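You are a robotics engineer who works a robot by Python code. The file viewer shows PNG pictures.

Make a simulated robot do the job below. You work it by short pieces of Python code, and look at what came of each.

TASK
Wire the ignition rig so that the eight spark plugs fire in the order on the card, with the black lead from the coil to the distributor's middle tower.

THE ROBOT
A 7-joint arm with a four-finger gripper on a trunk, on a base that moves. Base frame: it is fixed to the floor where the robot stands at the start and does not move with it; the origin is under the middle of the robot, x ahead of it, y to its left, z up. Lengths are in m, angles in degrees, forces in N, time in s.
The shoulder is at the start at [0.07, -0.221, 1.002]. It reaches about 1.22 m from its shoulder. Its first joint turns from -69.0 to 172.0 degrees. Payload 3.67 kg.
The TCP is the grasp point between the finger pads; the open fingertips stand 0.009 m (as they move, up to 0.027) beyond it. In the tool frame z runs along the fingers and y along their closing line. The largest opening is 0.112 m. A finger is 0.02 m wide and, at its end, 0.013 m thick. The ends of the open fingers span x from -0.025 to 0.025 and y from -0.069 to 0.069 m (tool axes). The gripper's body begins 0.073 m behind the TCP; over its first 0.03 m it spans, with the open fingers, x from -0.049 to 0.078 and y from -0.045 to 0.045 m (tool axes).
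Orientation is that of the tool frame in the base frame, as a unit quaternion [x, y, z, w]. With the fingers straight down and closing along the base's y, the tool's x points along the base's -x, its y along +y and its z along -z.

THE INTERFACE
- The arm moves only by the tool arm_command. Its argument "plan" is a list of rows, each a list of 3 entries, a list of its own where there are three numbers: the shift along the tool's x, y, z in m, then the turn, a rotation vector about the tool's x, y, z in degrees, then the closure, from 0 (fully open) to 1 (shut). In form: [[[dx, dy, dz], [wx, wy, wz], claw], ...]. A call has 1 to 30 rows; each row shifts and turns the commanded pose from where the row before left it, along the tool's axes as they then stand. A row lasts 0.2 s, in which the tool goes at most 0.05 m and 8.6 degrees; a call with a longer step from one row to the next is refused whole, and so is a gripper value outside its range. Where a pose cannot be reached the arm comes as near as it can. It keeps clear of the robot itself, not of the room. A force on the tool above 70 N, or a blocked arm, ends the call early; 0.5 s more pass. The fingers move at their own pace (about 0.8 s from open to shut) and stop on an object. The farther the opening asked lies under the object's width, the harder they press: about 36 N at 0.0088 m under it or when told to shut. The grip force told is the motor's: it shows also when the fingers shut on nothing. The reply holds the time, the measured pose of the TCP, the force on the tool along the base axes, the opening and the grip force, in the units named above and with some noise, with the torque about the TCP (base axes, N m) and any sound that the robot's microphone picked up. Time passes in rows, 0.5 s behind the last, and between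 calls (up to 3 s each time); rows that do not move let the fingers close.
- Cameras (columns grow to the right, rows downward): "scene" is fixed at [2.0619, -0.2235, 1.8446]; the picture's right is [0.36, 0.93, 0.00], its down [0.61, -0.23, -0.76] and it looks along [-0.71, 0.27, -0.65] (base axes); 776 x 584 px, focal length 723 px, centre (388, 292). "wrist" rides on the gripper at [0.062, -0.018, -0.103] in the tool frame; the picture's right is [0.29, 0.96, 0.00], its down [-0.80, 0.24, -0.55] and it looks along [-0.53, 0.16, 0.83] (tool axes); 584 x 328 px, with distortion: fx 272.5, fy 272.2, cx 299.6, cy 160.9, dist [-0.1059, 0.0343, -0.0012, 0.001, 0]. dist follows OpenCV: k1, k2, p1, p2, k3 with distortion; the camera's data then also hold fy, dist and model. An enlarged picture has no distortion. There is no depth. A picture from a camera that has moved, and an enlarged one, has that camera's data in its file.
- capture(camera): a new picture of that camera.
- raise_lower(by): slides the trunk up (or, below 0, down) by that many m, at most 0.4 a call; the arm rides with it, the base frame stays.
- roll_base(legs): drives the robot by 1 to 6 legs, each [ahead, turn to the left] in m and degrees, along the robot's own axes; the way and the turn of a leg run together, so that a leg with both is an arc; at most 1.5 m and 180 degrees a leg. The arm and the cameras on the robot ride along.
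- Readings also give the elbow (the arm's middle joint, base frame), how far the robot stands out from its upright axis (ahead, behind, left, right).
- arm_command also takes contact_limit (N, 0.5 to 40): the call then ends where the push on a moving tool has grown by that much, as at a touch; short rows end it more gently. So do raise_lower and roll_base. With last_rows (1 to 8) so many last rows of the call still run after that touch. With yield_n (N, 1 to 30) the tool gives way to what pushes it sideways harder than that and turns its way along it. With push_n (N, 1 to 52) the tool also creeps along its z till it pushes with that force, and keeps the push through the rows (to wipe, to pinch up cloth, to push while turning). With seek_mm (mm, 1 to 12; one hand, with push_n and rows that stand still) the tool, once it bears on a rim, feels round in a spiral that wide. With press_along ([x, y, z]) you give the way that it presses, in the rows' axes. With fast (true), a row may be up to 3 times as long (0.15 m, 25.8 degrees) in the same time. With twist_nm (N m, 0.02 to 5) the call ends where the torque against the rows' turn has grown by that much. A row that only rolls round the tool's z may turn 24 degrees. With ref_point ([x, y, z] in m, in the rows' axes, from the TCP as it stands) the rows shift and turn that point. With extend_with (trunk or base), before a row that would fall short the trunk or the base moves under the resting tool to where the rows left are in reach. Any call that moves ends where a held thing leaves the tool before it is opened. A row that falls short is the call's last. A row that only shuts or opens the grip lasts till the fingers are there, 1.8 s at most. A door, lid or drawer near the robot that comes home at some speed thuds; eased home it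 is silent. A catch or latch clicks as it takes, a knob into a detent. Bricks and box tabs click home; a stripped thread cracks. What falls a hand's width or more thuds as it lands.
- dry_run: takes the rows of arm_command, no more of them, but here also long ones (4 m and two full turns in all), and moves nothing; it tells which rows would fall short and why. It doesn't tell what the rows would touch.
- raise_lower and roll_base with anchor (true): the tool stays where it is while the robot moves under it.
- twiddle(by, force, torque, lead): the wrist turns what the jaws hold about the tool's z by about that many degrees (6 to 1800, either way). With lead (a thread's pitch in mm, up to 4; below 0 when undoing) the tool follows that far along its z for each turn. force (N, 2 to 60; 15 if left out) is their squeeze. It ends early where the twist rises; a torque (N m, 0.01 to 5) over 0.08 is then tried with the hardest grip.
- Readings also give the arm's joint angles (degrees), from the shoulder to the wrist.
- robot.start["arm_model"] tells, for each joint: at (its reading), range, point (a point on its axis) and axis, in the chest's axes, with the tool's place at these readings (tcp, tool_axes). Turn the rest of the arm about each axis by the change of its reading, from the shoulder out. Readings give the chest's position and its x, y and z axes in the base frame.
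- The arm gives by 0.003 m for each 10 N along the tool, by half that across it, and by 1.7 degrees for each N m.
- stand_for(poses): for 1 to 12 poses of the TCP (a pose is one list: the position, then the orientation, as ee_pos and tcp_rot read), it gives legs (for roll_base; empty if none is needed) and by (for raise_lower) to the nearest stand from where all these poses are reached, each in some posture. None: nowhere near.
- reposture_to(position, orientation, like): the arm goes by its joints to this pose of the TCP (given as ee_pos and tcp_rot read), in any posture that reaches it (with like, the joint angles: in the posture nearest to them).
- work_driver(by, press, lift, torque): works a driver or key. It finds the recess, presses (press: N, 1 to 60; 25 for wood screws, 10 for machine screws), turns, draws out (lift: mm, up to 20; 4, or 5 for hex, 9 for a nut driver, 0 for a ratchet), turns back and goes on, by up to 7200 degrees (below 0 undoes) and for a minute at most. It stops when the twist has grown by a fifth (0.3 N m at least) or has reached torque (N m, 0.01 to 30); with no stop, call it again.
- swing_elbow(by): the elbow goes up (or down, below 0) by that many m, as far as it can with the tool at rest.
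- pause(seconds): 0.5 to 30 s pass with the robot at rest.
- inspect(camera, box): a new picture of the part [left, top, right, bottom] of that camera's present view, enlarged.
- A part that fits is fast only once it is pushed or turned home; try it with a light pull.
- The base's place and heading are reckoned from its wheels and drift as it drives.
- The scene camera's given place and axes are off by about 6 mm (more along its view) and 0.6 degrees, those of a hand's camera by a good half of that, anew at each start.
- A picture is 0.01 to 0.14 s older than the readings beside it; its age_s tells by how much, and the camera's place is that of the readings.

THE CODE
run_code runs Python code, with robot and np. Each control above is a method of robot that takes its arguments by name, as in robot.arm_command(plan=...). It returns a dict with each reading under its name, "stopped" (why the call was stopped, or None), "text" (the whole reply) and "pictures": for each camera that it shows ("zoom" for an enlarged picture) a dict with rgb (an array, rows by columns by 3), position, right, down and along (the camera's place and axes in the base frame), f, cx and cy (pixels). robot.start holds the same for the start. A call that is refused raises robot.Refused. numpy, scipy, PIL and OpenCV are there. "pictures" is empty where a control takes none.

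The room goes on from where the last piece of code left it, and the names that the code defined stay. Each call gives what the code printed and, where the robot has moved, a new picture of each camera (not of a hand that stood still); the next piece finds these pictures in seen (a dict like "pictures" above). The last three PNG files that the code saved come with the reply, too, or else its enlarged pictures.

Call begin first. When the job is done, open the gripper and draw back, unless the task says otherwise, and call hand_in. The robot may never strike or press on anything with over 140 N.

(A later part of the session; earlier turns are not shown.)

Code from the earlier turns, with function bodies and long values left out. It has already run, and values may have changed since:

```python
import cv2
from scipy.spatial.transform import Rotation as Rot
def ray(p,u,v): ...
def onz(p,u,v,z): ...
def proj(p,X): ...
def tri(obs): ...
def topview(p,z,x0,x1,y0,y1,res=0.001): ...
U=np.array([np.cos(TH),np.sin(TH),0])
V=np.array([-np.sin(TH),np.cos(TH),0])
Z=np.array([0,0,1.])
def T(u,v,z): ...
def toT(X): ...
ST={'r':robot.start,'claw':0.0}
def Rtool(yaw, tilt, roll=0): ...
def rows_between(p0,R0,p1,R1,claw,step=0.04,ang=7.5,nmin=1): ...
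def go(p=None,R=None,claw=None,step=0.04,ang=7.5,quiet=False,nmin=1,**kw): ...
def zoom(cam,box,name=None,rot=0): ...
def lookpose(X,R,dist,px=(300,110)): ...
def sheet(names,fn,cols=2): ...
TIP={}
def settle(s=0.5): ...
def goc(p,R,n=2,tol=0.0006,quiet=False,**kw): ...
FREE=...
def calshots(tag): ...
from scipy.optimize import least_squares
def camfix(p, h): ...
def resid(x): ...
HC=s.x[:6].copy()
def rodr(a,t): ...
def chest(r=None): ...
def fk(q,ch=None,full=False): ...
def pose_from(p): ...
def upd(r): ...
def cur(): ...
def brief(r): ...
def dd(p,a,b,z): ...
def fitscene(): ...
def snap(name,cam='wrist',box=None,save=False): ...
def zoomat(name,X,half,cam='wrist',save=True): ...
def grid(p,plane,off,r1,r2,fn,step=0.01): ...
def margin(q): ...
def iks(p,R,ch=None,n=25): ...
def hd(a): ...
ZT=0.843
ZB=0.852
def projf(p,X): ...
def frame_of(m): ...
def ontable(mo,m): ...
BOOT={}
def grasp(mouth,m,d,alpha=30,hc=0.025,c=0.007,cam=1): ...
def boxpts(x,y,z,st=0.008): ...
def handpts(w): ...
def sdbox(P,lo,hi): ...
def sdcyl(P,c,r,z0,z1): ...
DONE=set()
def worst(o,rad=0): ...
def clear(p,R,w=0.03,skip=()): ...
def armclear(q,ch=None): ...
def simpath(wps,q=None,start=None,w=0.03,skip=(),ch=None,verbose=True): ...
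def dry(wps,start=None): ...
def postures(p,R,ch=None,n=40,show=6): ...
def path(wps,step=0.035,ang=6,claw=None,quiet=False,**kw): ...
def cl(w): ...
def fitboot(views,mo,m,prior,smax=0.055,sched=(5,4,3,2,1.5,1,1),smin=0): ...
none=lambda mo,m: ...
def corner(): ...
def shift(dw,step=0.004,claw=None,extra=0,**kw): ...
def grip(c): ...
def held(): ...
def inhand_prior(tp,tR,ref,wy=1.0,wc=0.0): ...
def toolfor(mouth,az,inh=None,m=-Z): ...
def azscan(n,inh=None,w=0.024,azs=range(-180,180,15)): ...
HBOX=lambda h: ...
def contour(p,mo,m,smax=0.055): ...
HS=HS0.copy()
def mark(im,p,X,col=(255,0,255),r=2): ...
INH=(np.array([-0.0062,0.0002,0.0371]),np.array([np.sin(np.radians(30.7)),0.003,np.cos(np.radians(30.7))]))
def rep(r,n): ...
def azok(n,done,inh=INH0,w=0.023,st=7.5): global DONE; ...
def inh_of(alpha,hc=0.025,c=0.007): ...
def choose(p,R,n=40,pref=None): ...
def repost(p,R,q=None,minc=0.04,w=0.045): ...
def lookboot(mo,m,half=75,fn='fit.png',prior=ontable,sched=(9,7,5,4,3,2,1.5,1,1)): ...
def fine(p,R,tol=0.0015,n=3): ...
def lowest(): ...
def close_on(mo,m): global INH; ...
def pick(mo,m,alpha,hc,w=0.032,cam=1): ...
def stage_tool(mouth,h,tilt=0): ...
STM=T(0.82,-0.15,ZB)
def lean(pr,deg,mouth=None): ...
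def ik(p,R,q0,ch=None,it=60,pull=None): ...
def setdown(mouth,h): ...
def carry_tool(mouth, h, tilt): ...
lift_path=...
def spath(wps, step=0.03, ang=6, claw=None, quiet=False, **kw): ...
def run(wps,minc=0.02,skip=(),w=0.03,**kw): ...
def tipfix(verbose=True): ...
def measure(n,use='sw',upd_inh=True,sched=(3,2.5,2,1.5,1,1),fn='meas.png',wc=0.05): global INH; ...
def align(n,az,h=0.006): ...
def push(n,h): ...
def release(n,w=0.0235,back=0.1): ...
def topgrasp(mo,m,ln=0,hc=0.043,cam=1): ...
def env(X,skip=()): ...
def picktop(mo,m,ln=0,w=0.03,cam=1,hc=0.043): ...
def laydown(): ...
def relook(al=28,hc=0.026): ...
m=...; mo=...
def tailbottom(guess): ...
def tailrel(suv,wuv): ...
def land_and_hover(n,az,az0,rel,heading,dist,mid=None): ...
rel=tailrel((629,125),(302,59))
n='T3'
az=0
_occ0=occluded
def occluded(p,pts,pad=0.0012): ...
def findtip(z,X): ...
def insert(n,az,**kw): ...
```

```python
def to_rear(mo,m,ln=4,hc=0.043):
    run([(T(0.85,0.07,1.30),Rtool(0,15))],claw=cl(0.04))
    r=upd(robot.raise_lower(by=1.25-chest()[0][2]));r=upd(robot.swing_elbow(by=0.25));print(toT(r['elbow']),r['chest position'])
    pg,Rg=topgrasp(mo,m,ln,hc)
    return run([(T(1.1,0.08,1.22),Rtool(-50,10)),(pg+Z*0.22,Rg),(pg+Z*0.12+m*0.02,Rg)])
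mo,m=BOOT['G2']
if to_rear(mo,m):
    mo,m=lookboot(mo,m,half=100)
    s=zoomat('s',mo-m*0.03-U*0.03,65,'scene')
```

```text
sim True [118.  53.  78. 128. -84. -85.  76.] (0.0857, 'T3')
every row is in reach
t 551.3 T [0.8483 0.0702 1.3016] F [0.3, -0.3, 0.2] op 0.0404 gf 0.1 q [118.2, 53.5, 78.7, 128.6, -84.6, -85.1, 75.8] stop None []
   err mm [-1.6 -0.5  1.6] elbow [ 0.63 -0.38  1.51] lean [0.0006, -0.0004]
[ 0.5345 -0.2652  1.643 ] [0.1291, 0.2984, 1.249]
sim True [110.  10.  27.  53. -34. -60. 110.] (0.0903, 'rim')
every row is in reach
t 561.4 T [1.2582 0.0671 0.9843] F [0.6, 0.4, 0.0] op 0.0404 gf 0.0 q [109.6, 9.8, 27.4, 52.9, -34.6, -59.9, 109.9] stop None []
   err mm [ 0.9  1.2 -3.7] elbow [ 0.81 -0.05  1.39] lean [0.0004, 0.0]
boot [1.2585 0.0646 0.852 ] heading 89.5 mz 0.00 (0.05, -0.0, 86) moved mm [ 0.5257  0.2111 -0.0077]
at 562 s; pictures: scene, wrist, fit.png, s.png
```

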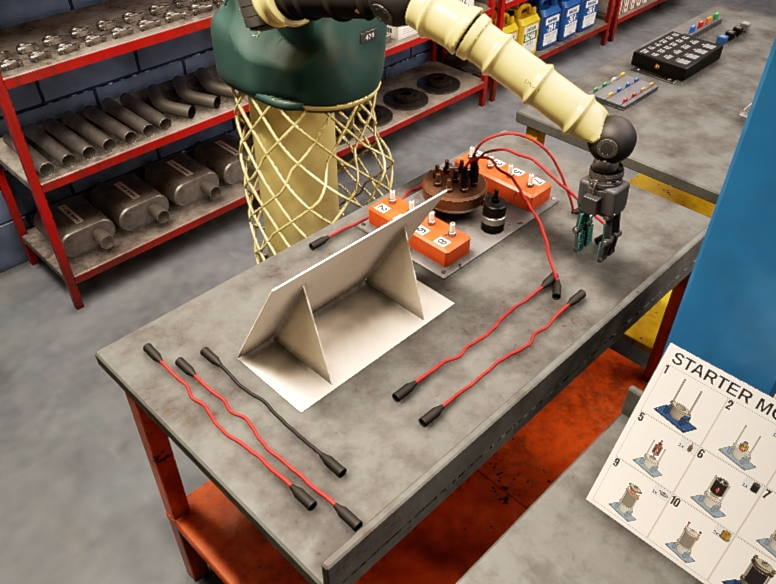

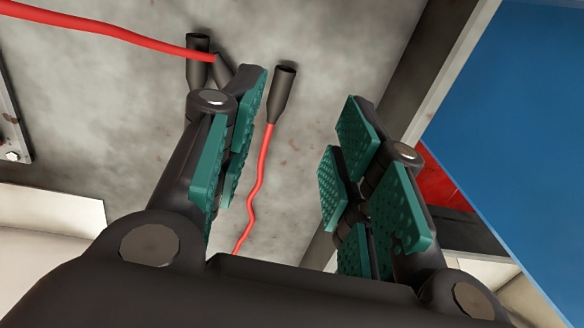

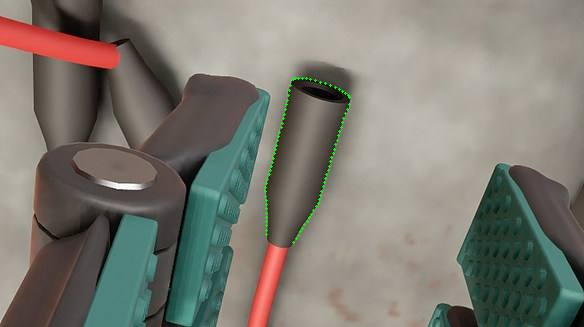

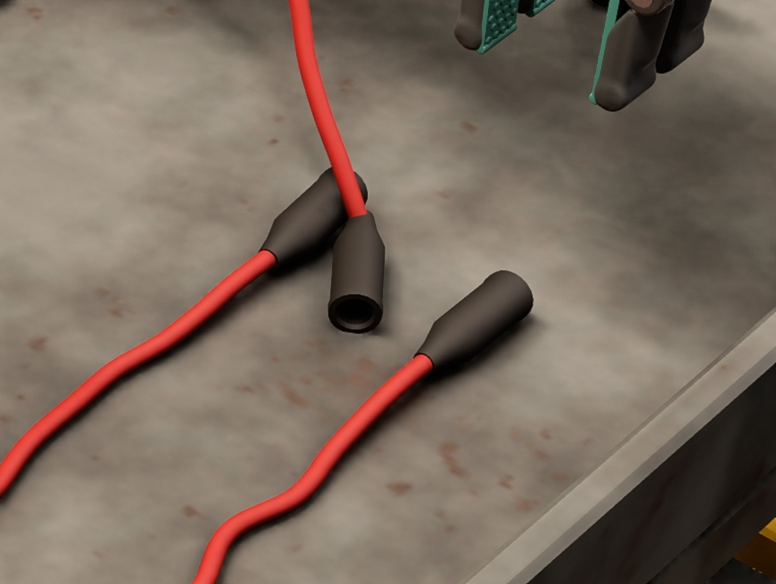

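```python
a=onz(s,355,313,ZB);b=onz(s,360,213,ZB);tm,tv,q,ims=fitboot([s],a,a-b,ontable);print(toT(tm),toT(tv),q)
def lift_rear(u0):
    p,R=cur()
    wps=[(p+Z*0.06,R),lean(stage_tool(T(u0+0.01,0.07,1.1),90),10),lean(stage_tool(T(u0+0.01,0.09,1.32),90),20)]
    if not run(wps,minc=0.0,step=0.025): return None
    r=upd(robot.raise_lower(by=1.36-chest()[0][2]));settle(2);return r
if picktop(mo,m,3,0.028,hc=0.030): lift_rear(1.26)
```

```text
[1.2246 0.0165 0.852 ] [ 0.5333 -0.8459 -0.0001] (0.06, -0.05, 73)
pre err [-0.9682 -0.7814  1.0618]
touch z 0.8474 [-0.55, 0.8, 1.14] off [-1.9936 -1.3656  0.5505]
grip 0.0187 35.1 [0.27, -0.11, -0.26]
INH (array([0.0058, 0.    , 0.0184]), array([1.    , 0.    , 0.0055]))
sim True [132.  10.  28.  54. -34. -65. 110.] (0.0347, 'table')
every row is in reach
t 577.6 T [1.2621 0.0871 1.3358] F [0.4, -0.4, -1.1] op 0.018 gf 36.1 q [132.2, 9.1, 27.5, 55.1, -33.0, -64.1, 110.7] stop None []
   err mm [-2.7  2.1 -1.4] elbow [ 0.72 -0.05  1.57] lean [0.0004, -0.0001]
at 583 s; pictures: scene, wrist
```

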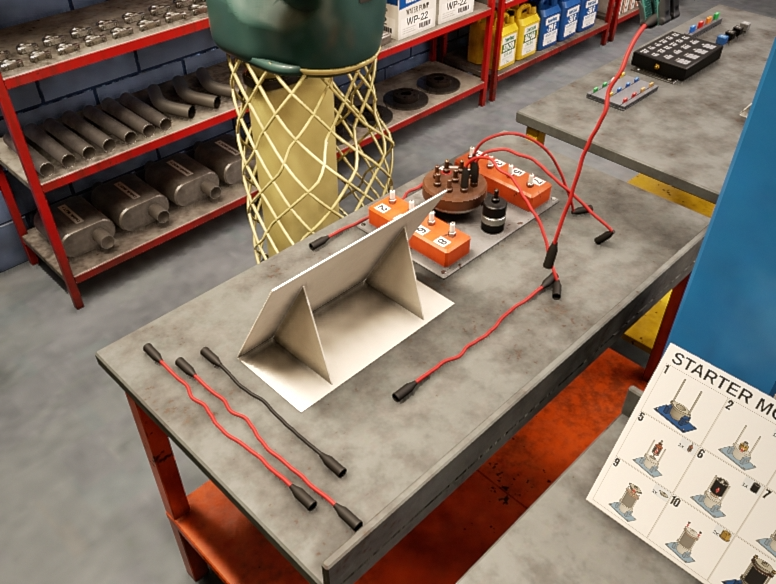

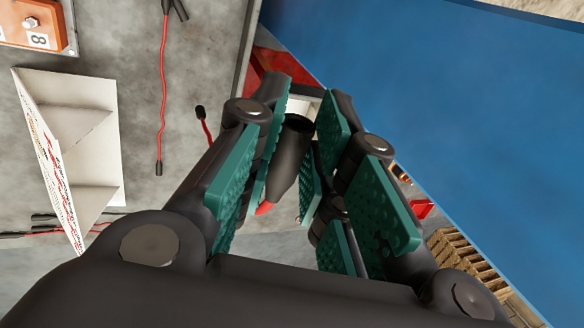

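```python
def carry_front(vv=0.105):
    u0=toT(held()[0])[0]
    wps1=[lean(stage_tool(T(min(u0,1.25),vv,1.44),90),20),lean(stage_tool(T(1.10,vv,1.45),90),20),lean(stage_tool(T(0.84,vv,1.43),85),15),lean(stage_tool(T(0.79,-0.02,1.40),85,10),15),lean(stage_tool(T(0.79,-0.25,1.32),80,20),15),lean(stage_tool(T(0.785,-0.42,1.25),80,20),10)]
    r=run(wps1,step=0.025,ang=4);settle(3);return r
settle(5)
if carry_front():
    snap('s2','scene',[90,200,330,380],save=True)
    if laydown(): mo,m=relook()
```

```text
sim True [ 167.   99.   35.  119. -110. -115.  120.] (0.2575, 'card')
every row is in reach
t 603.2 T [ 0.7839 -0.4223  1.2691] F [0.1, -0.6, 1.0] op 0.018 gf 36.0 q [145.8, 96.2, 52.9, 118.5, -107.3, -110.7, 121.0] stop None []
   err mm [ 3.2 -1.9  0.1] elbow [ 0.34 -0.52  1.32] lean [0.0009, -0.0012]
sim True [115.  68.  30. 118. -92. -45. 145.] (0.0391, 'bankR')
every row is in reach
t 613.0 T [ 0.8169 -0.154   0.9099] F [1.1, 0.1, -0.3] op 0.018 gf 35.4 q [114.9, 67.8, 29.9, 118.2, -92.5, -44.6, 145.8] stop None []
   err mm [-3.5  3.8  0.8] elbow [ 0.54 -0.47  1.42] lean [0.0005, -0.0005]
down at [ 0.821  -0.1521  0.8513]
sim True [ 96.  82.  43. 101. -12. -48.  59.] (0.0461, 'bankR')
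every row is in reach
t 626.6 T [ 0.812  -0.2072  0.9187] F [0.3, -0.4, 0.4] op 0.0451 gf 0.1 q [97.4, 82.1, 41.3, 100.6, -11.6, -48.0, 58.9] stop None []
   err mm [ 0.1  2.  -3.2] elbow [ 0.43 -0.51  1.34] lean [0.0007, -0.0007]
boot [ 0.8202 -0.1547  0.852 ] heading 79.7 mz 0.00 (0.04, -0.01, 86) moved mm [-0.8571 -2.5997 -0.041 ]
at 628 s; pictures: scene, wrist, s2.png, fit.png
```

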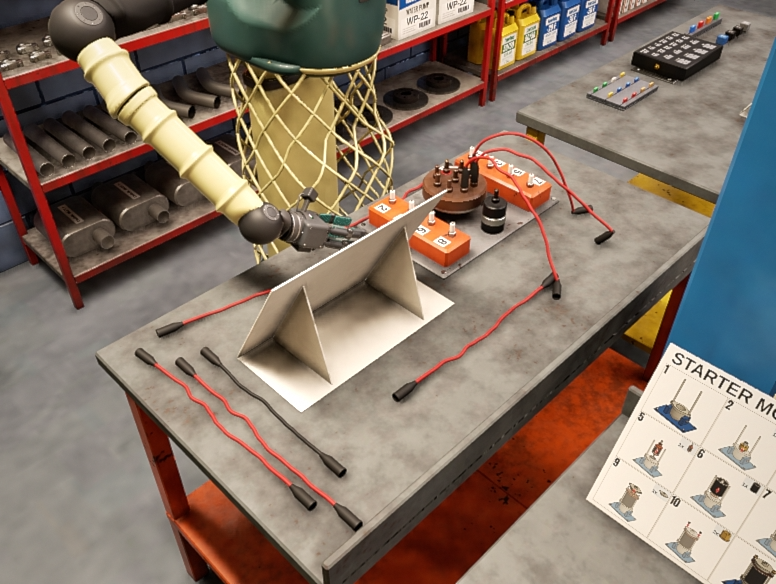

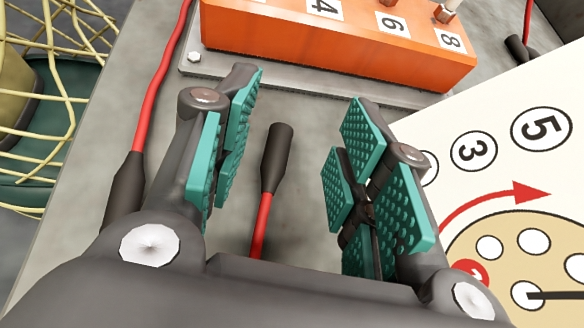

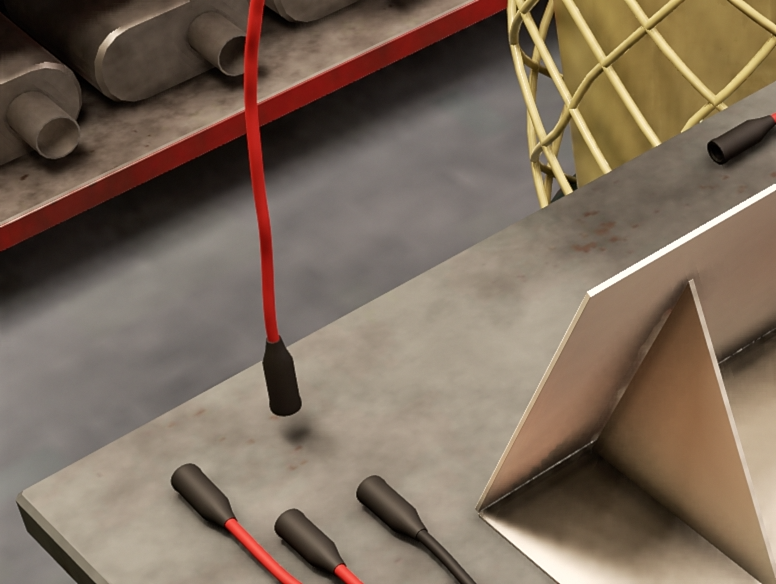

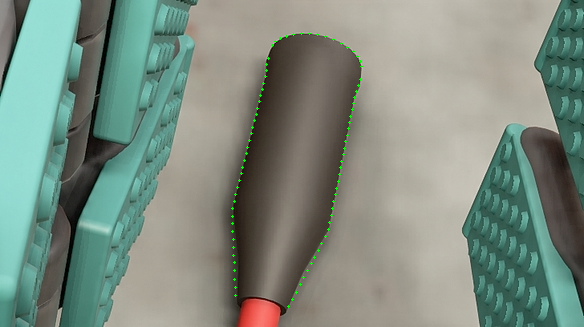

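```python
if pick(mo,m,28,0.026,0.034):
    wps=lift_path()[:-1]+[toolfor(T(0.90,0.16,1.38),0),toolfor(T(0.90,0.29,1.36),60)]
    r=run(wps);settle(4);azok('T2',DONE,INH,st=3.75)
```

```text
pre err [ 0.7442 -1.0863 -0.3509]
touch z 0.8436 [-0.41, -0.7, 2.08] off [-2.0031 -2.174  -1.3464]
grip 0.0184 35.7 [0.42, -0.05, 0.31]
INH (array([-0.0068,  0.    ,  0.0417]), array([0.4689, 0.    , 0.8833]))
sim True [115.  39.  89. 116. -76. -68.  21.] (0.0416, 'table')
every row is in reach
t 654.1 T [0.8899 0.2703 1.3898] F [-0.1, -0.5, -0.9] op 0.0183 gf 36.0 q [114.2, 38.7, 89.3, 115.8, -76.6, -68.9, 21.6] stop None []
   err mm [ 1.5  3.4 -3.9] elbow [ 0.72 -0.28  1.53] lean [0.0003, -0.0003]
T2  -97.5:1 -93.75:2 -90:2 -86.25:2 -82.5:2 -78.75:2 -75:2 -71.25:2 -67.5:2 -63.75:3 -60:4 -56.25:6 -52.5:6 -48.75:6 -45:6 -41.25:6 -37.5:6 -33.75:5 -30:5 -26.25:4 -22.5:3 -18.75:3 -15:2 37.5:1 41.25:3 45:3 48.75:3 52.5:2
at 659 s; pictures: scene, wrist
```

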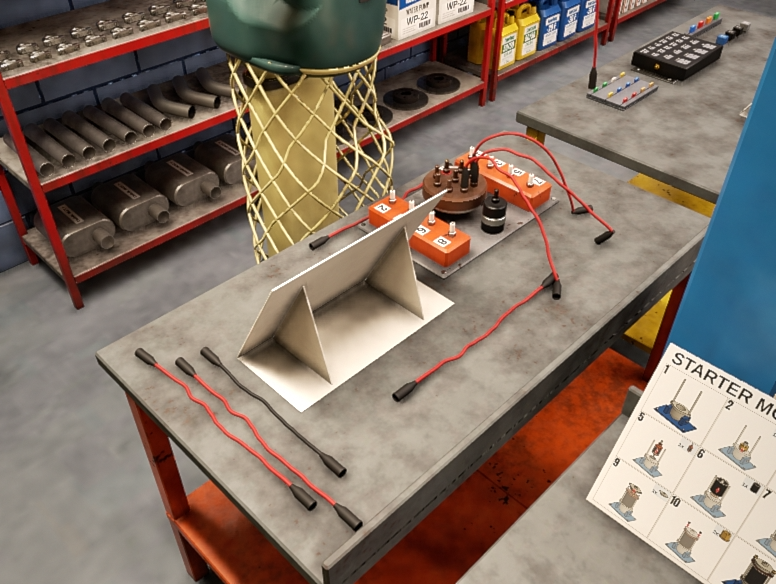

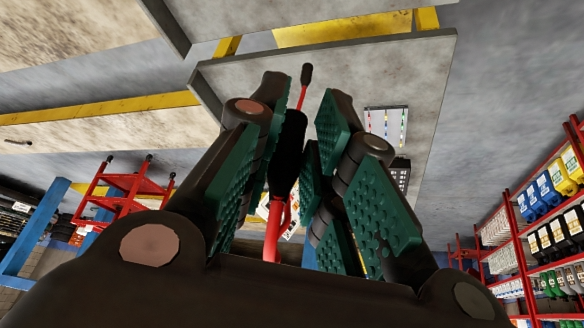

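```python
rel=tailrel((592,89),(308,64));n='T2';az=45
res=land_and_hover(n,az,60,rel,70,0.335)
if res and np.linalg.norm((res[0]-TIP[n])[:2])<0.005: insert(n,az)
```

```text
tail bottom [0.9702 0.4702 1.0854] [0.0025, 0.0025] rel [ 0.0674  0.178  -0.2706]
land [0.9473 0.473  0.843 ] m0 [0.88   0.295  1.1136]
sim True [105.  40.  81. 124. -93. -59.  29.] (0.2126, 'T3')
every row is in reach
t 662.0 T [0.8672 0.2743 1.2265] F [-0.1, -1.0, -0.7] op 0.0183 gf 35.9 q [104.9, 39.8, 81.4, 124.4, -93.5, -59.5, 29.3] stop None []
   err mm [-0.6  1.3 -0.7] elbow [ 0.74 -0.29  1.46] lean [0.0004, -0.0001]
sim True [  90.   54.   69.  135. -127.  -55.   49.] (0.0161, 'T3')
every row is in reach
t 670.0 T [0.8139 0.1389 1.0173] F [0.0, -0.4, 0.4] op 0.0179 gf 35.9 q [89.4, 54.8, 69.3, 135.3, -127.1, -54.9, 49.0] stop None []
   err mm [-0.2 -1.4  0.6] elbow [ 0.66 -0.39  1.34] lean [0.0005, -0.0004]
tipfix ['C', 'T1', 'T2', 'P1'] dx [0.41 0.58 0.07] res 0.32
inhand [-5.8  0.2 42.6] alpha 28.6 by 0.004 (0.1, 0.01, 79)
mouth-tip (u,v,z) mm [-0.9 -0.4 19.9] axis [-0.011  0.002 -1.   ]
tipfix ['C', 'T1', 'T6', 'T8', 'coil'] dx [ 1.8   1.53 -0.68] res 0.41
inhand [-5.3  0.1 41.5] alpha 29.0 by 0.005 (0.15, 0.05, 78)
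mouth-tip (u,v,z) mm [ 0.3 -1.1  6.2] axis [-0.011 -0.01  -1.   ]
mouth-tip [-2.3 -2.2 -2.1] F [ 1.1 -3.7  0.3] op 0.0179 []
mouth-tip [-1.3 -1.1 -4.4] F [ 0.7 -3.   1.7] op 0.0179 []
mouth-tip [-1.3 -0.5 -8.8] F [-0.1 -3.1  4.3] op 0.0179 []
mouth-tip [ -1.2  -0.7 -10.9] F [0.8 0.6 2.8] op 0.0179 []
mouth-tip [ -1.1  -0.8 -13. ] F [-1.6 -0.6  3.2] op 0.0179 []
mouth-tip [ -2.1  -0.8 -13.1] F [0.6 0.8 5.3] op 0.0179 []
mouth-tip [ -0.1  -1.6 -16.5] F [-0.2  0.3  9.2] op 0.0179 []
mouth-tip [ -0.   -1.5 -17.1] F [-1.6 -1.7 12. ] op 0.0179 []
mouth-tip [ -1.4  -2.  -15.9] F [-0.1 -0.6 12. ] op 0.0179 []
mouth-tip [ -1.5  -1.5 -20.4] F [-0.1  0.3  9.5] op 0.0179 ['heard: snap']
pull test mouth-tip [ -1.1  -1.7 -19.1] F [-0.7  2.  -5. ] op 0.0185 []
mouth-tip [ -2.3  -1.4 -19.4] F [ 2.6  0.4 -0.1] op 0.0185 []
mouth-tip [-13.3 -14.5  10.5] F [ 0.4  0.6 -0.6] op 0.0234 []
INSERTED T2
at 704 s; pictures: scene, wrist, meas.png, s.png, s2.png
```

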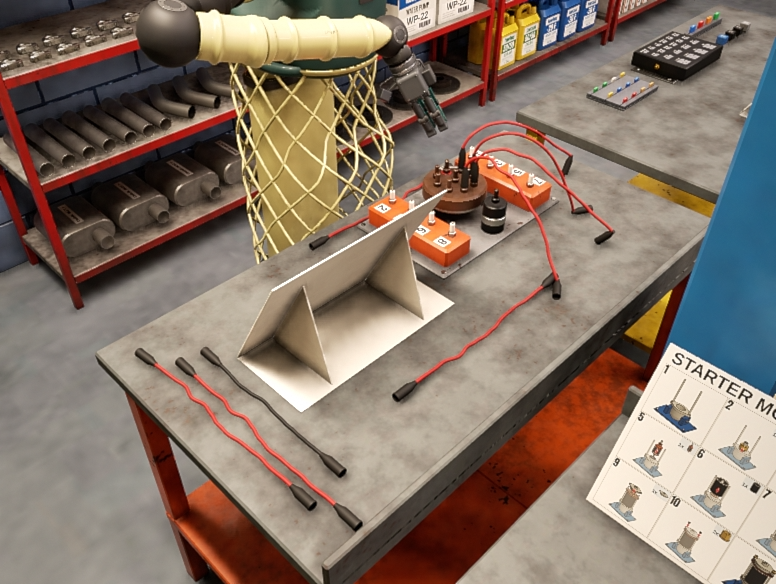

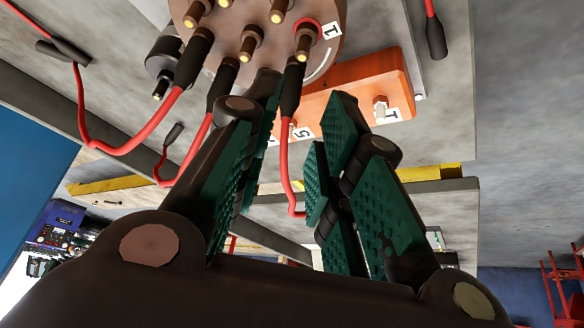

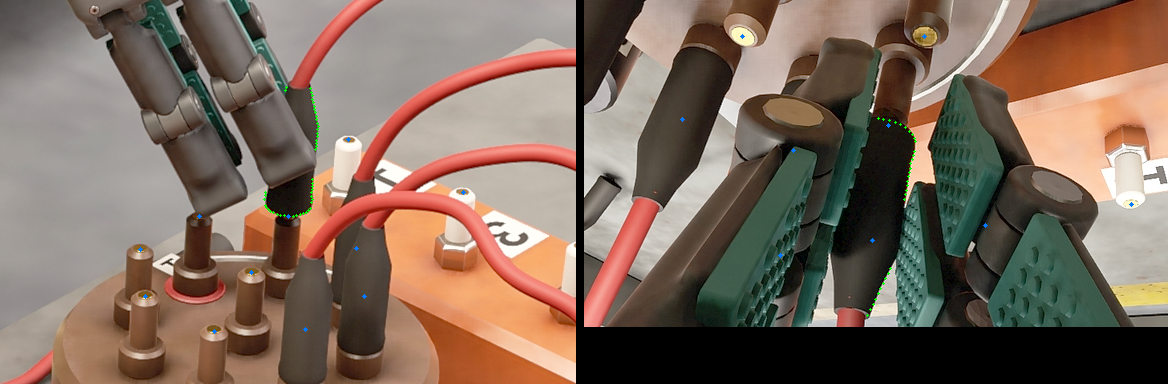

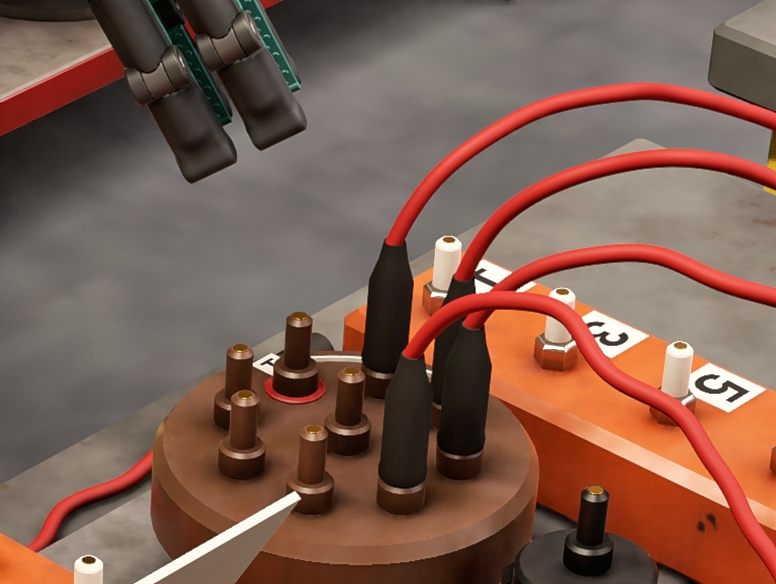

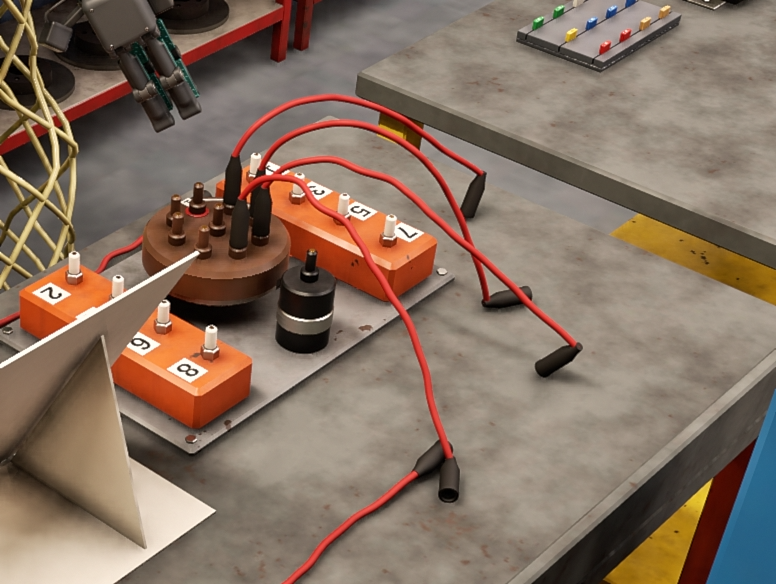

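```python
mo,m=BOOT['E2']
if to_rear(mo-m*0.07,m,0):
    settle(1);w=snap('w',save=False);w2=zoomat('w2',mo-m*0.06,110)
    print(proj(w2,mo-m*0.055),proj(w2,mo-m*0.1))
```

```text
sim True [116.  54.  82. 128. -85. -87.  76.] (0.0894, 'T2')
every row is in reach
t 706.9 T [0.8505 0.0687 1.299 ] F [-0.3, -0.1, -0.1] op 0.0405 gf 0.0 q [116.5, 53.7, 81.2, 128.0, -84.3, -86.6, 75.2] stop None []
   err mm [ 1. -1. -1.] elbow [ 0.63 -0.38  1.5 ] lean [0.0004, -0.0004]
[ 0.5407 -0.274   1.636 ] [0.129, 0.2992, 1.2515]
sim True [117.  17.  25.  69. -37. -57. 111.] (0.1188, 'card')
every row is in reach
t 717.0 T [1.1826 0.0037 0.9893] F [0.2, 0.7, 0.4] op 0.0405 gf 0.0 q [117.1, 17.3, 24.8, 69.0, -36.3, -57.0, 110.9] stop None []
   err mm [-1.2 -1.4  1.2] elbow [ 0.78 -0.13  1.45] lean [0.0004, -0.0003]
[298.8792 151.5862] [263.7591 272.105 ]
at 718 s; pictures: scene, wrist, w2.png
```

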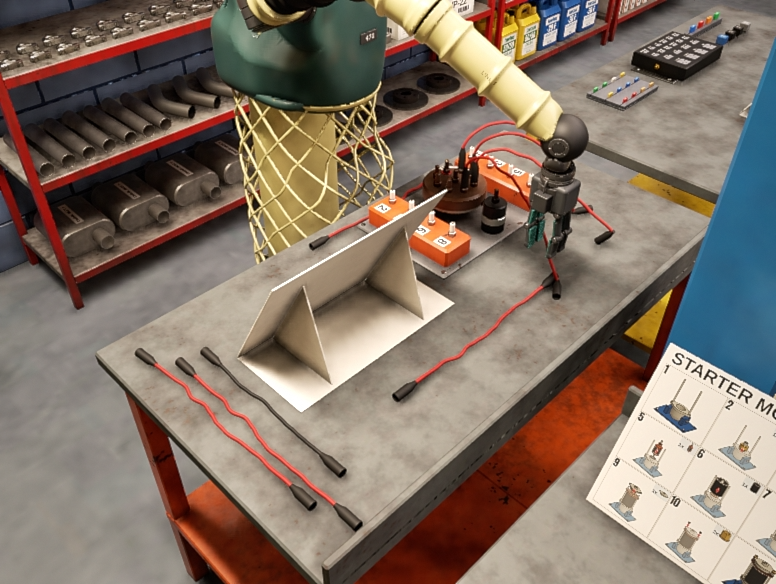

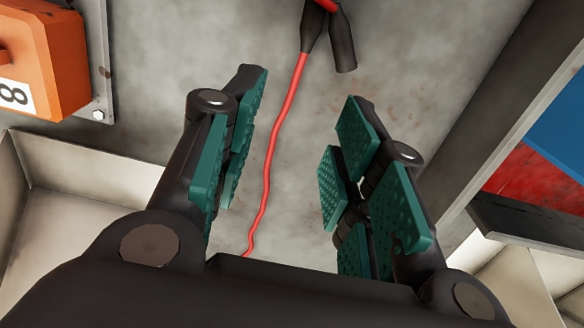

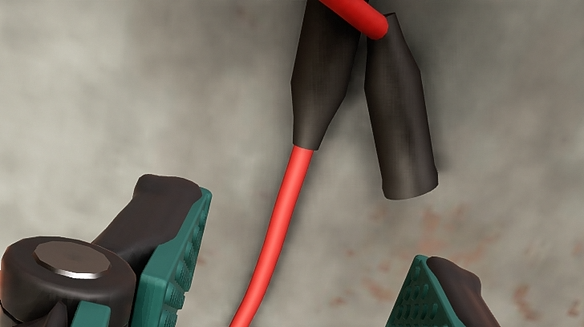

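```python
a=onz(w2,302,150,ZT+0.006);b=onz(w2,262,280,ZT+0.0035);print(toT(a),toT(b))
mc=a-b;mc[2]=0;mc/=np.linalg.norm(mc);c=a-mc*0.034;c[2]=ZB
pg,Rg=topgrasp(c+mc*0.018,mc,0);print(toT(pg),clear(pg,Rg,0.02))
if run([(pg+Z*0.03,Rg)],claw=cl(0.02),step=0.015,minc=0.015):
    settle(0.8);print(fine(pg+Z*0.03,Rg))
    r=shift(-Z*0.02,step=0.003,contact_limit=3)
    if 'stopped' not in r['text']: r=shift(-Z*0.016,step=0.001,contact_limit=3)
    r=settle();print('touch',lowest(),r['mean force'])
    shift(Z*0.0007,extra=1);r=grip(cl(0.002));r=settle();print(r['opening'],r['grip_force'])
    if 0.004<r['opening']<0.009:
        r=shift(Z*0.004,step=0.002)
        r=shift(-U*0.012,step=0.004,contact_limit=5);r=shift(-V*0.06-U*0.012,step=0.004,contact_limit=5);print(r['text'])
        r=shift(-Z*0.003,step=0.001,contact_limit=3);grip(cl(0.03));settle();shift(Z*0.05,step=0.01)
        run([(cur()[0]+Z*0.03+V*0.07,Rg)],step=0.015,claw=cl(0.04));settle(1);w=zoomat('w',a-V*0.03-U*0.024,100)
```

```text
[1.1854 0.0177 0.849 ] [ 1.1848 -0.0329  0.8465]
[ 1.185  -0.0163  0.868 ] ((0.004, 'table'), (0.1, 'table'))
sim True [110.  18.  24.  66. -37. -52. 110.] (0.034, 'table')
every row is in reach
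t 720.8 T [ 1.1858 -0.0179  0.8952] F [-0.9, 0.6, 0.1] op 0.0205 gf 0.1 q [109.9, 18.0, 24.5, 66.3, -37.9, -52.3, 109.7] stop None []
   err mm [ 1.4 -1.1 -2.8] elbow [ 0.8  -0.13  1.39] lean [0.0005, -0.0004]
[ 1.3723 -0.7327  0.6698]
touch 0.8473480284677612 [-0.58, 0.1, 1.12]
0.007 37.4
t: 740.8
ee_pos: [1.0903, 0.4088, 0.8709]
tcp_rot: [0.549, 0.836, 0.0, 0.003]
ft_force: [-1.8, -0.9, 0.3]
wrist_torque: [0.03, 0.02, 0.01]
opening: 0.0064
grip_force: 35.4
joint angles: [110.6, 21.9, 21.6, 70.3, -38.9, -48.3, 108.2]
elbow: [0.7873, 0.1753, 1.3892]
joints allow a turn about the tool's z of: [110.0, -290.0]
trunk travel left (down, up): [-0.698, 0.142]
robot x, y, heading: [0.1252, 0.2981, 26.0]
stands out: [0.974, 0.28, 0.3, 0.49]
chest position: [0.1285, 0.2988, 1.2499]
chest axes: [[0.8968, 0.4425, -0.0002], [-0.4425, 0.8968, 0.0007], [0.0005, -0.0005, 1.0]]
sim True [117.  18.  22.  73. -36. -52. 111.] (0.0698, 'card')
every row is in reach
t 748.1 T [ 1.162  -0.0071  0.9477] F [-0.7, -0.3, -0.4] op 0.0399 gf 0.0 q [116.6, 17.7, 22.3, 72.9, -36.0, -52.1, 111.7] stop None []
   err mm [-0.8  0.  -2.4] elbow [ 0.78 -0.13  1.44] lean [0.0005, -0.0003]
at 749 s; pictures: scene, wrist, w.png
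```

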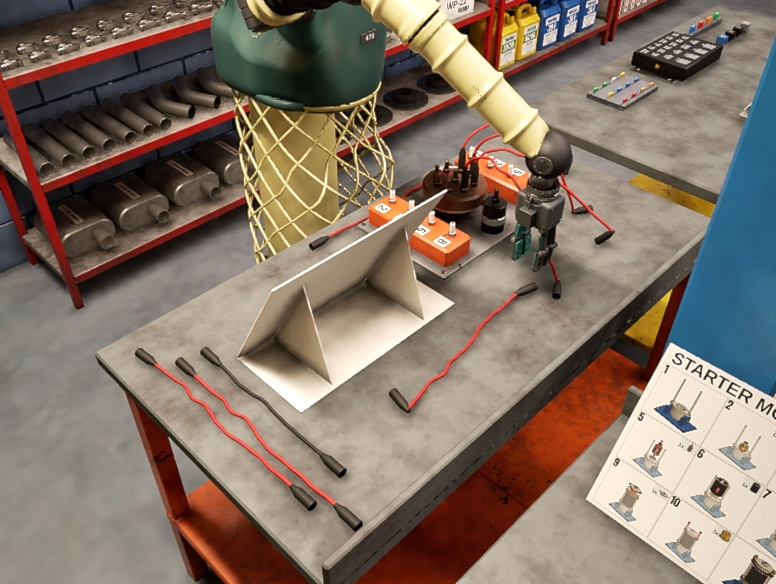

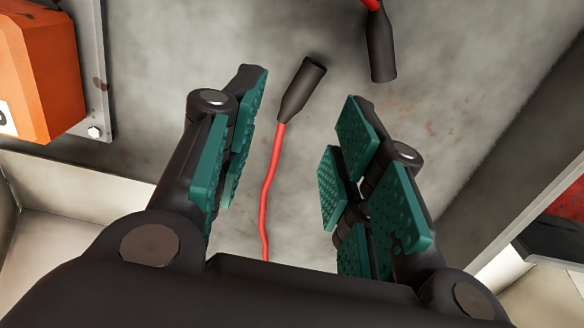

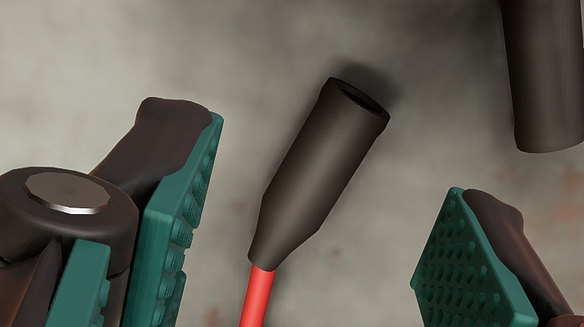

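```python
a=onz(w,360,97,ZB);b=onz(w,262,264,ZB);mo,m,q,ims=fitboot([w],a,a-b,ontable);print(toT(mo),toT(m),q)
pg,Rg=topgrasp(mo,m,0);print(clear(pg,Rg,0.03));ok=False
if run([(pg+Z*0.05,Rg)],step=0.015) and picktop(mo,m,0,0.03):
    p,R=cur()
    wps=[(p+Z*0.05-V*0.01,R),lean(stage_tool(T(1.19,0.0,1.08),85),5),lean(stage_tool(T(1.21,0.07,1.32),90),20)]
    if run(wps,minc=0.0,step=0.025):
        r=upd(robot.raise_lower(by=1.36-chest()[0][2]));settle(6);ok=True
```

```text
[1.1723 0.0116 0.852 ] [0.2458 0.9693 0.0023] (0.06, 0.05, 86)
((0.0039, 'table'), (0.0999, 'table'))
sim True [114.  16.  20.  71. -33. -50. 123.] (0.0539, 'table')
every row is in reach
t 751.4 T [ 1.1687 -0.0046  0.9193] F [0.0, 1.2, -0.9] op 0.0399 gf 0.1 q [114.3, 15.8, 20.1, 70.8, -32.8, -50.2, 122.7] stop None []
   err mm [0.3 1.5 1.4] elbow [ 0.8  -0.11  1.43] lean [0.0004, -0.0002]
pre err [ 0.3934 -0.2712  0.484 ]
touch z 0.8470 [0.4, -0.37, 0.92] off [-1.3513  1.1043  0.1054]
grip 0.018 36.2 [0.11, 0.07, 0.18]
INH (array([0.0174, 0.    , 0.0164]), array([ 1.    ,  0.    , -0.0031]))
sim True [139.  15.  27.  69. -37. -60. 114.] (0.0543, 'table')
every row is in reach
t 766.9 T [1.2023 0.0529 1.3353] F [-1.1, -0.1, -0.3] op 0.0186 gf 34.9 q [139.5, 14.5, 26.3, 70.1, -36.2, -58.8, 114.0] stop None []
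   err mm [-2.  -0.6 -0.2] elbow [ 0.68 -0.1   1.62] lean [0.0003, -0.0003]
at 776 s; pictures: scene, wrist
```

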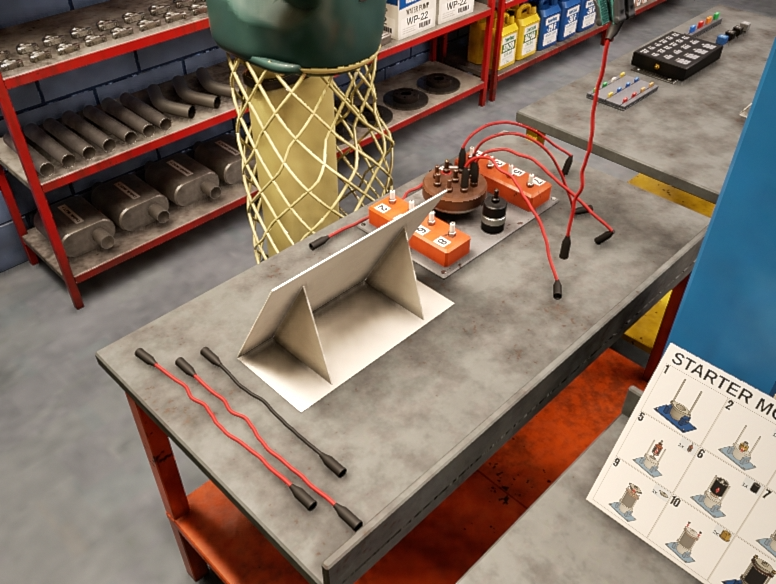

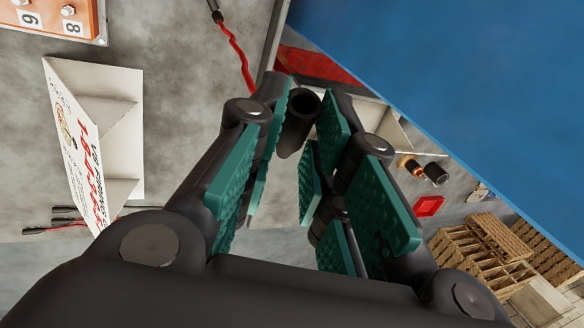

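```python
w=snap('w','wrist',[200,70,400,182],save=True);s=snap('s','scene',[550,0,680,98],save=True);print(ST['r']['opening'],INH)
```

```text
0.0186 (array([0.0174, 0.    , 0.0164]), array([ 1.    ,  0.    , -0.0031]))
at 776 s; pictures: w.png, s.png
```

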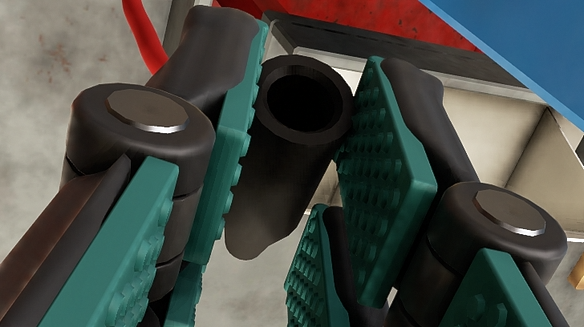

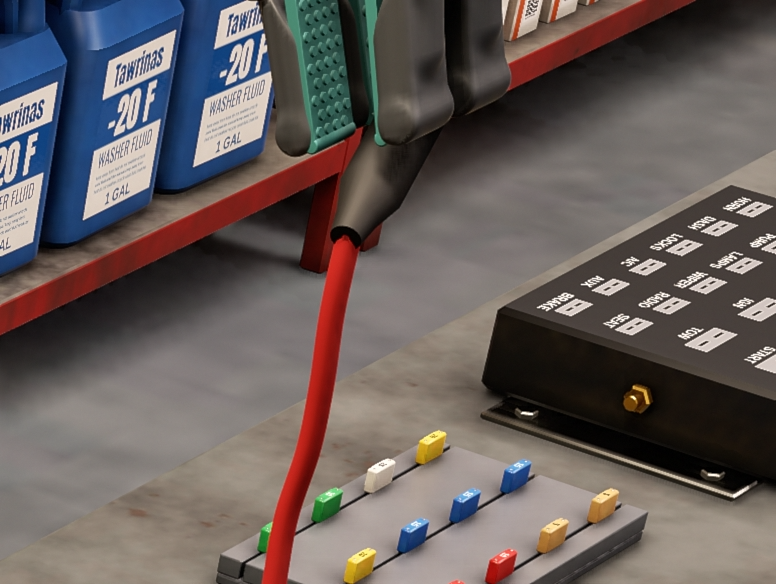

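```python
rel=tailrel((565,259),(220,21))
off=toT(rel)[1];vv=-0.06-off;print(vv)
wps1=[lean(stage_tool(T(1.20,vv,1.46),90),20),lean(stage_tool(T(1.10,vv,1.47),90),20),lean(stage_tool(T(0.84,vv,1.46),85),15),lean(stage_tool(T(0.80,-0.08,1.43),85,10),15),lean(stage_tool(T(0.79,-0.27,1.37),80,15),20),lean(stage_tool(T(0.79,-0.45,1.32),80,15),20)]
r=run(wps1,step=0.02,ang=4);settle(3)
```

```text
tail bottom [1.2259 0.0173 0.9532] [0.0006, 0.0006] rel [ 0.0178 -0.0528 -0.4745]
-0.007153655884327384
sim True [ 169.  104.   45.  115. -110. -114.  113.] (0.2945, 'card')
every row is in reach
t 789.4 T [ 0.7829 -0.462   1.3412] F [-0.3, 0.6, -0.4] op 0.0186 gf 36.4 q [146.1, 99.5, 63.4, 116.3, -106.3, -108.1, 115.8] stop None []
   err mm [1.6 1.  2.7] elbow [ 0.32 -0.52  1.31] lean [0.0036, -0.0067]
at 793 s; pictures: scene, wrist
```

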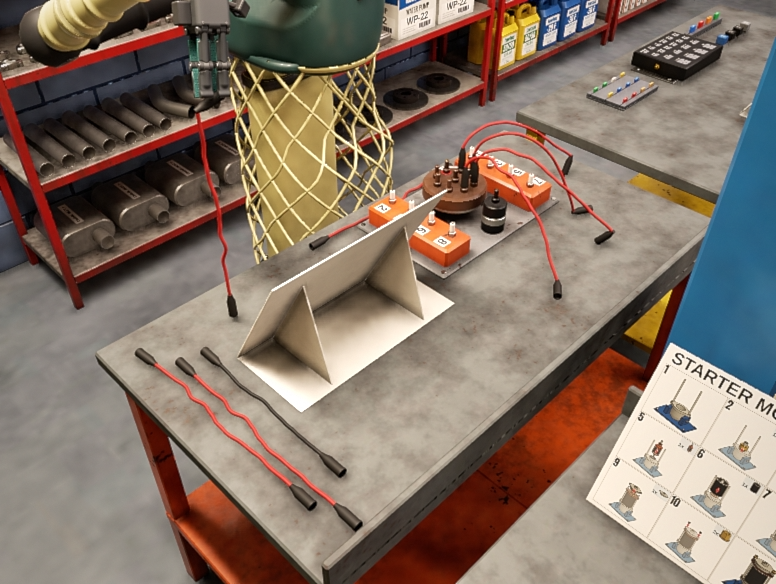

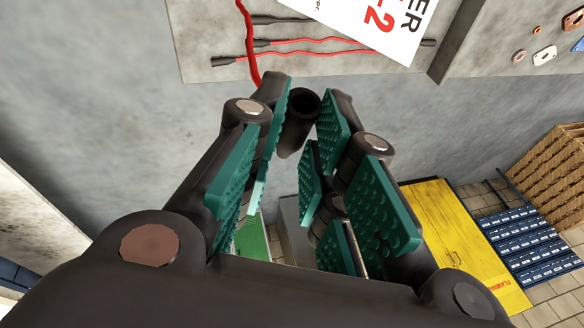

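```python
r=upd(robot.roll_base(legs=[[0,-24]],anchor=True));print(r['text']);r=settle(2);print(toT(cur()[0]),toT(r['elbow']),r['chest axes'][2])
```

```text
t: 797.5
ee_pos: [0.8986, -0.1089, 1.3394]
tcp_rot: [0.622, 0.757, 0.073, 0.188]
ft_force: [-0.1, -0.2, -0.3]
wrist_torque: [0.0, 0.02, 0.01]
opening: 0.0178
grip_force: 36.0
joint angles: [131.6, 63.1, 58.6, 106.6, -91.3, -79.5, 120.8]
elbow: [0.4289, -0.3627, 1.5202]
trunk travel left (down, up): [-0.808, 0.032]
robot x, y, heading: [0.1281, 0.3007, 1.5]
stands out: [0.79, 0.28, 0.3, 0.765]
chest position: [0.129, 0.2989, 1.3593]
chest axes: [[0.9996, 0.0279, -0.0001], [-0.0279, 0.9996, 0.0007], [0.0001, -0.0007, 1.0]]
[ 0.7748 -0.4682  1.3402] [ 0.2416 -0.5071  1.5202] [0.0003, -0.0007, 1.0]
at 800 s; pictures: scene, wrist
```

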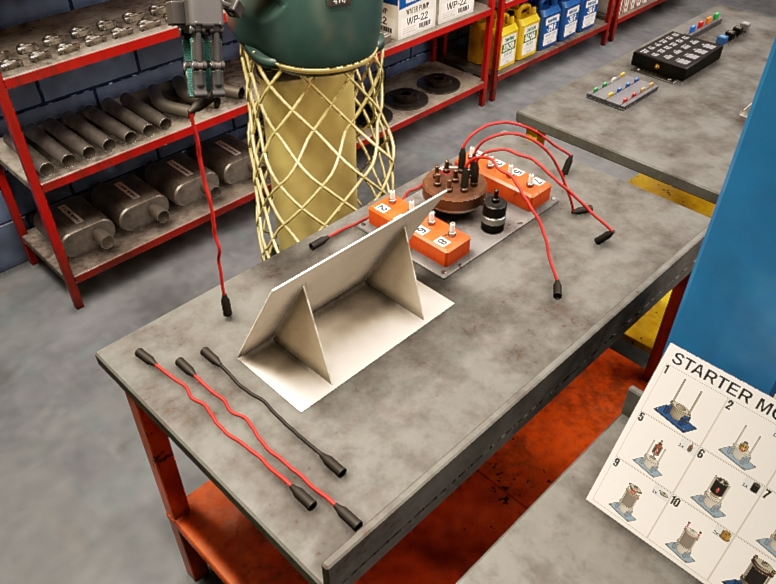

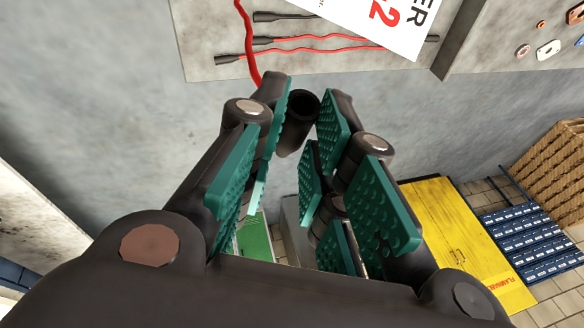

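```python
run([lean(stage_tool(T(0.765,-0.55,1.32),80,10),15)],step=0.015);settle(3)
wps2=[lean(stage_tool(T(0.768,-0.54,1.29),80,10),12),lean(stage_tool(T(0.78,-0.44,1.2),80,5),5),stage_tool(T(0.79,-0.33,1.1),80,0),stage_tool(T(0.805,-0.24,1.0),80,-5),stage_tool(STM+Z*0.05-V*0.01,80,-5)]
if run(wps2,step=0.02,ang=4):
    p,R=stage_tool(STM+Z*0.04-V*0.01,80);go(p,R,step=0.01,ang=4,quiet=True)
    r=shift(-Z*0.042,step=0.002,contact_limit=3);r=settle();print(lowest(),r['mean force'])
    snap('w','wrist',[200,70,400,182],save=True)
```

```text
sim True [130.  65.  58.  94. -85. -82. 104.] (0.3053, 'card')
every row is in reach
t 803.3 T [ 0.7566 -0.5646  1.3377] F [-0.4, -0.7, -0.1] op 0.0178 gf 35.8 q [130.7, 65.2, 57.7, 94.7, -84.7, -81.6, 104.7] stop None []
   err mm [-0.6 -1.  -0.2] elbow [ 0.23 -0.51  1.51] lean [0.0003, -0.0009]
sim True [ 98.  38.  53. 106. -89. -54. 142.] (0.0509, 'table')
every row is in reach
t 816.5 T [ 0.8141 -0.1786  0.9179] F [-0.5, 0.8, -0.3] op 0.0178 gf 35.9 q [98.3, 38.4, 52.8, 106.6, -89.5, -53.7, 142.4] stop None []
   err mm [-2.3 -1.2  1. ] elbow [ 0.5  -0.45  1.4 ] lean [0.0002, -0.0004]
0.8735132970357243 [-0.35, 0.33, 1.18]
at 820 s; pictures: scene, wrist, w.png
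```

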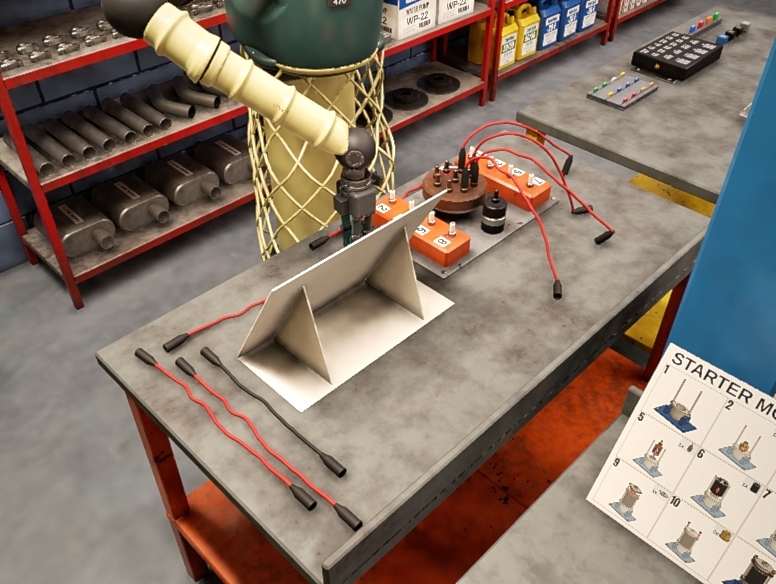

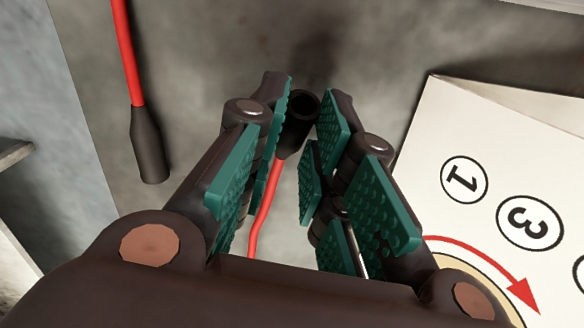

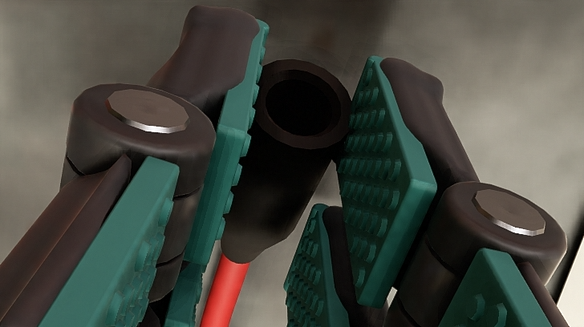

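```python
grip(cl(0.034));settle(1);shift(Z*0.06,step=0.01)
G={'R':np.eye(3),'t':np.zeros(3)}
_camfix=camfix
def camfix(p,h):
    q=_camfix(p,h)
    if h is HC:
        q['position']=G['R']@q['position']+G['t']
        for a in ('right','down','along'): q[a]=G['R']@q[a]
    return q
_pf=pose_from
def pose_from(p):
    a,R=_pf(p);return G['R']@a+G['t'],G['R']@R
def chest(r=None):
    r=r or ST['r'];return G['R']@np.array(r['chest position'])+G['t'],G['R']@np.array(r['chest axes']).T
def findtip2(z,X,rad=6):
    for dx in (0,):
        b=findtip(z,X)
        if b: return b
    u,v=projf(z,X)[0];rexp=z['f']*0.0029/((X-z['position'])@z['along']);best=None
    for k,ang in [(k,a) for k in (2.2,4.2) for a in np.arange(0,360,60 if k<3 else 30)]:
        X2=X+(z['right']*np.cos(np.radians(ang))+z['down']*np.sin(np.radians(ang)))*0.0029*k;b=findtip(z,X2)
        if b and(best is None or b[2]<best[2]): best=b
    return best
def reloc(views):
    ob=[]
    for p,R in views:
        if not run([(p,R)],claw=cl(0.11),w=0.11,quiet=True): continue
        settle(1.2);pic=camfix(ST['pic'],HC);k0=len(ob)
        for k,X in TIP.items():
            c=X-pic['position']
            if k in DONE or c@pic['along']<0.04 or np.hypot(c@pic['right'],c@pic['down'])/(c@pic['along'])>1.3: continue
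            u,v=proj(pic,X)
            if cv2.pointPolygonTest(FREE,(float(u),float(v)),True)<6: continue
            z=snap('tmp','wrist',[np.clip(u-49,0,486),np.clip(v-27,0,273),np.clip(u-49,0,486)+98,np.clip(v-27,0,273)+55]);b=findtip2(z,X)
            if b: ob.append((k,z,X,np.array(b[:2])))
        print([o[0] for o in ob[k0:]])
    c0=TIP['C']
    def f(x,pr=True):
        Rz=Rot.from_euler('z',x[3]*0.001).as_matrix()
        o=[(projf(z,c0+Rz.T@(X-c0-x[:3]*0.001))[0]-uv)/z['f']*((X-z['position'])@z['along'])*1000 for k,z,X,uv in ob]
        return np.concatenate(o+([[x[2]*1.0,x[3]*0.05]] if pr else []))
    x=least_squares(f,np.zeros(4),loss='soft_l1',f_scale=0.7).x;print('shift mm',toT(x[:3]),'yaw deg %.2f'%np.degrees(x[3]*0.001),'res',np.median(np.abs(f(x,False))),np.abs(f(x,False)).max())
    Rz=Rot.from_euler('z',x[3]*0.001).as_matrix();x[2]=0
    G['t']=c0+Rz@(G['t']-c0)+x[:3]*0.001;G['R']=Rz@G['R'];settle(0.5)
spath([(T(0.8,-0.17,1.1),Rtool(-70,0))])
reloc([(T(0.84,0.0,1.14),Rtool(-40,-10)),(T(0.82,0.04,1.16),Rtool(10,-10)),(T(0.80,0.07,1.16),Rtool(-20,0))])
```

```text
t 826.7 T [ 0.8036 -0.1704  1.1007] F [-0.2, -0.4, 0.5] op 0.034 gf 0.0 q [112.7, 41.0, 57.6, 114.2, -80.6, -67.8, 113.6] stop None []
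   err mm [3.5 1.1 0.7] elbow [ 0.46 -0.46  1.5 ] lean [0.0002, -0.0005]
sim True [108.  26.  68. 108. -67. -72.  90.] (0.1176, 'card')
every row is in reach
['C', 'T6', 'T7', 'T8', 'P7', 'P8', 'P2', 'P4', 'P5', 'P6']
sim True [107.  22.  73. 109. -70. -82.  49.] (0.1221, 'T5')
every row is in reach
['C', 'T1', 'T6', 'T7', 'T8', 'coil', 'P8', 'P2', 'P6']
sim True [111.  22.  71. 117. -77. -71.  87.] (0.1377, 'T2')
every row is in reach
['C', 'T1', 'T6', 'T7', 'T8', 'coil', 'P1', 'P8', 'P3', 'P6']
shift mm [ 0.519  -0.3254 -0.1382] yaw deg -0.01 res 0.6280123432572735 2.6595696031798695
at 839 s; pictures: scene, wrist, 1386_zoom.png, 1387_zoom.png, 1388_zoom.png
```

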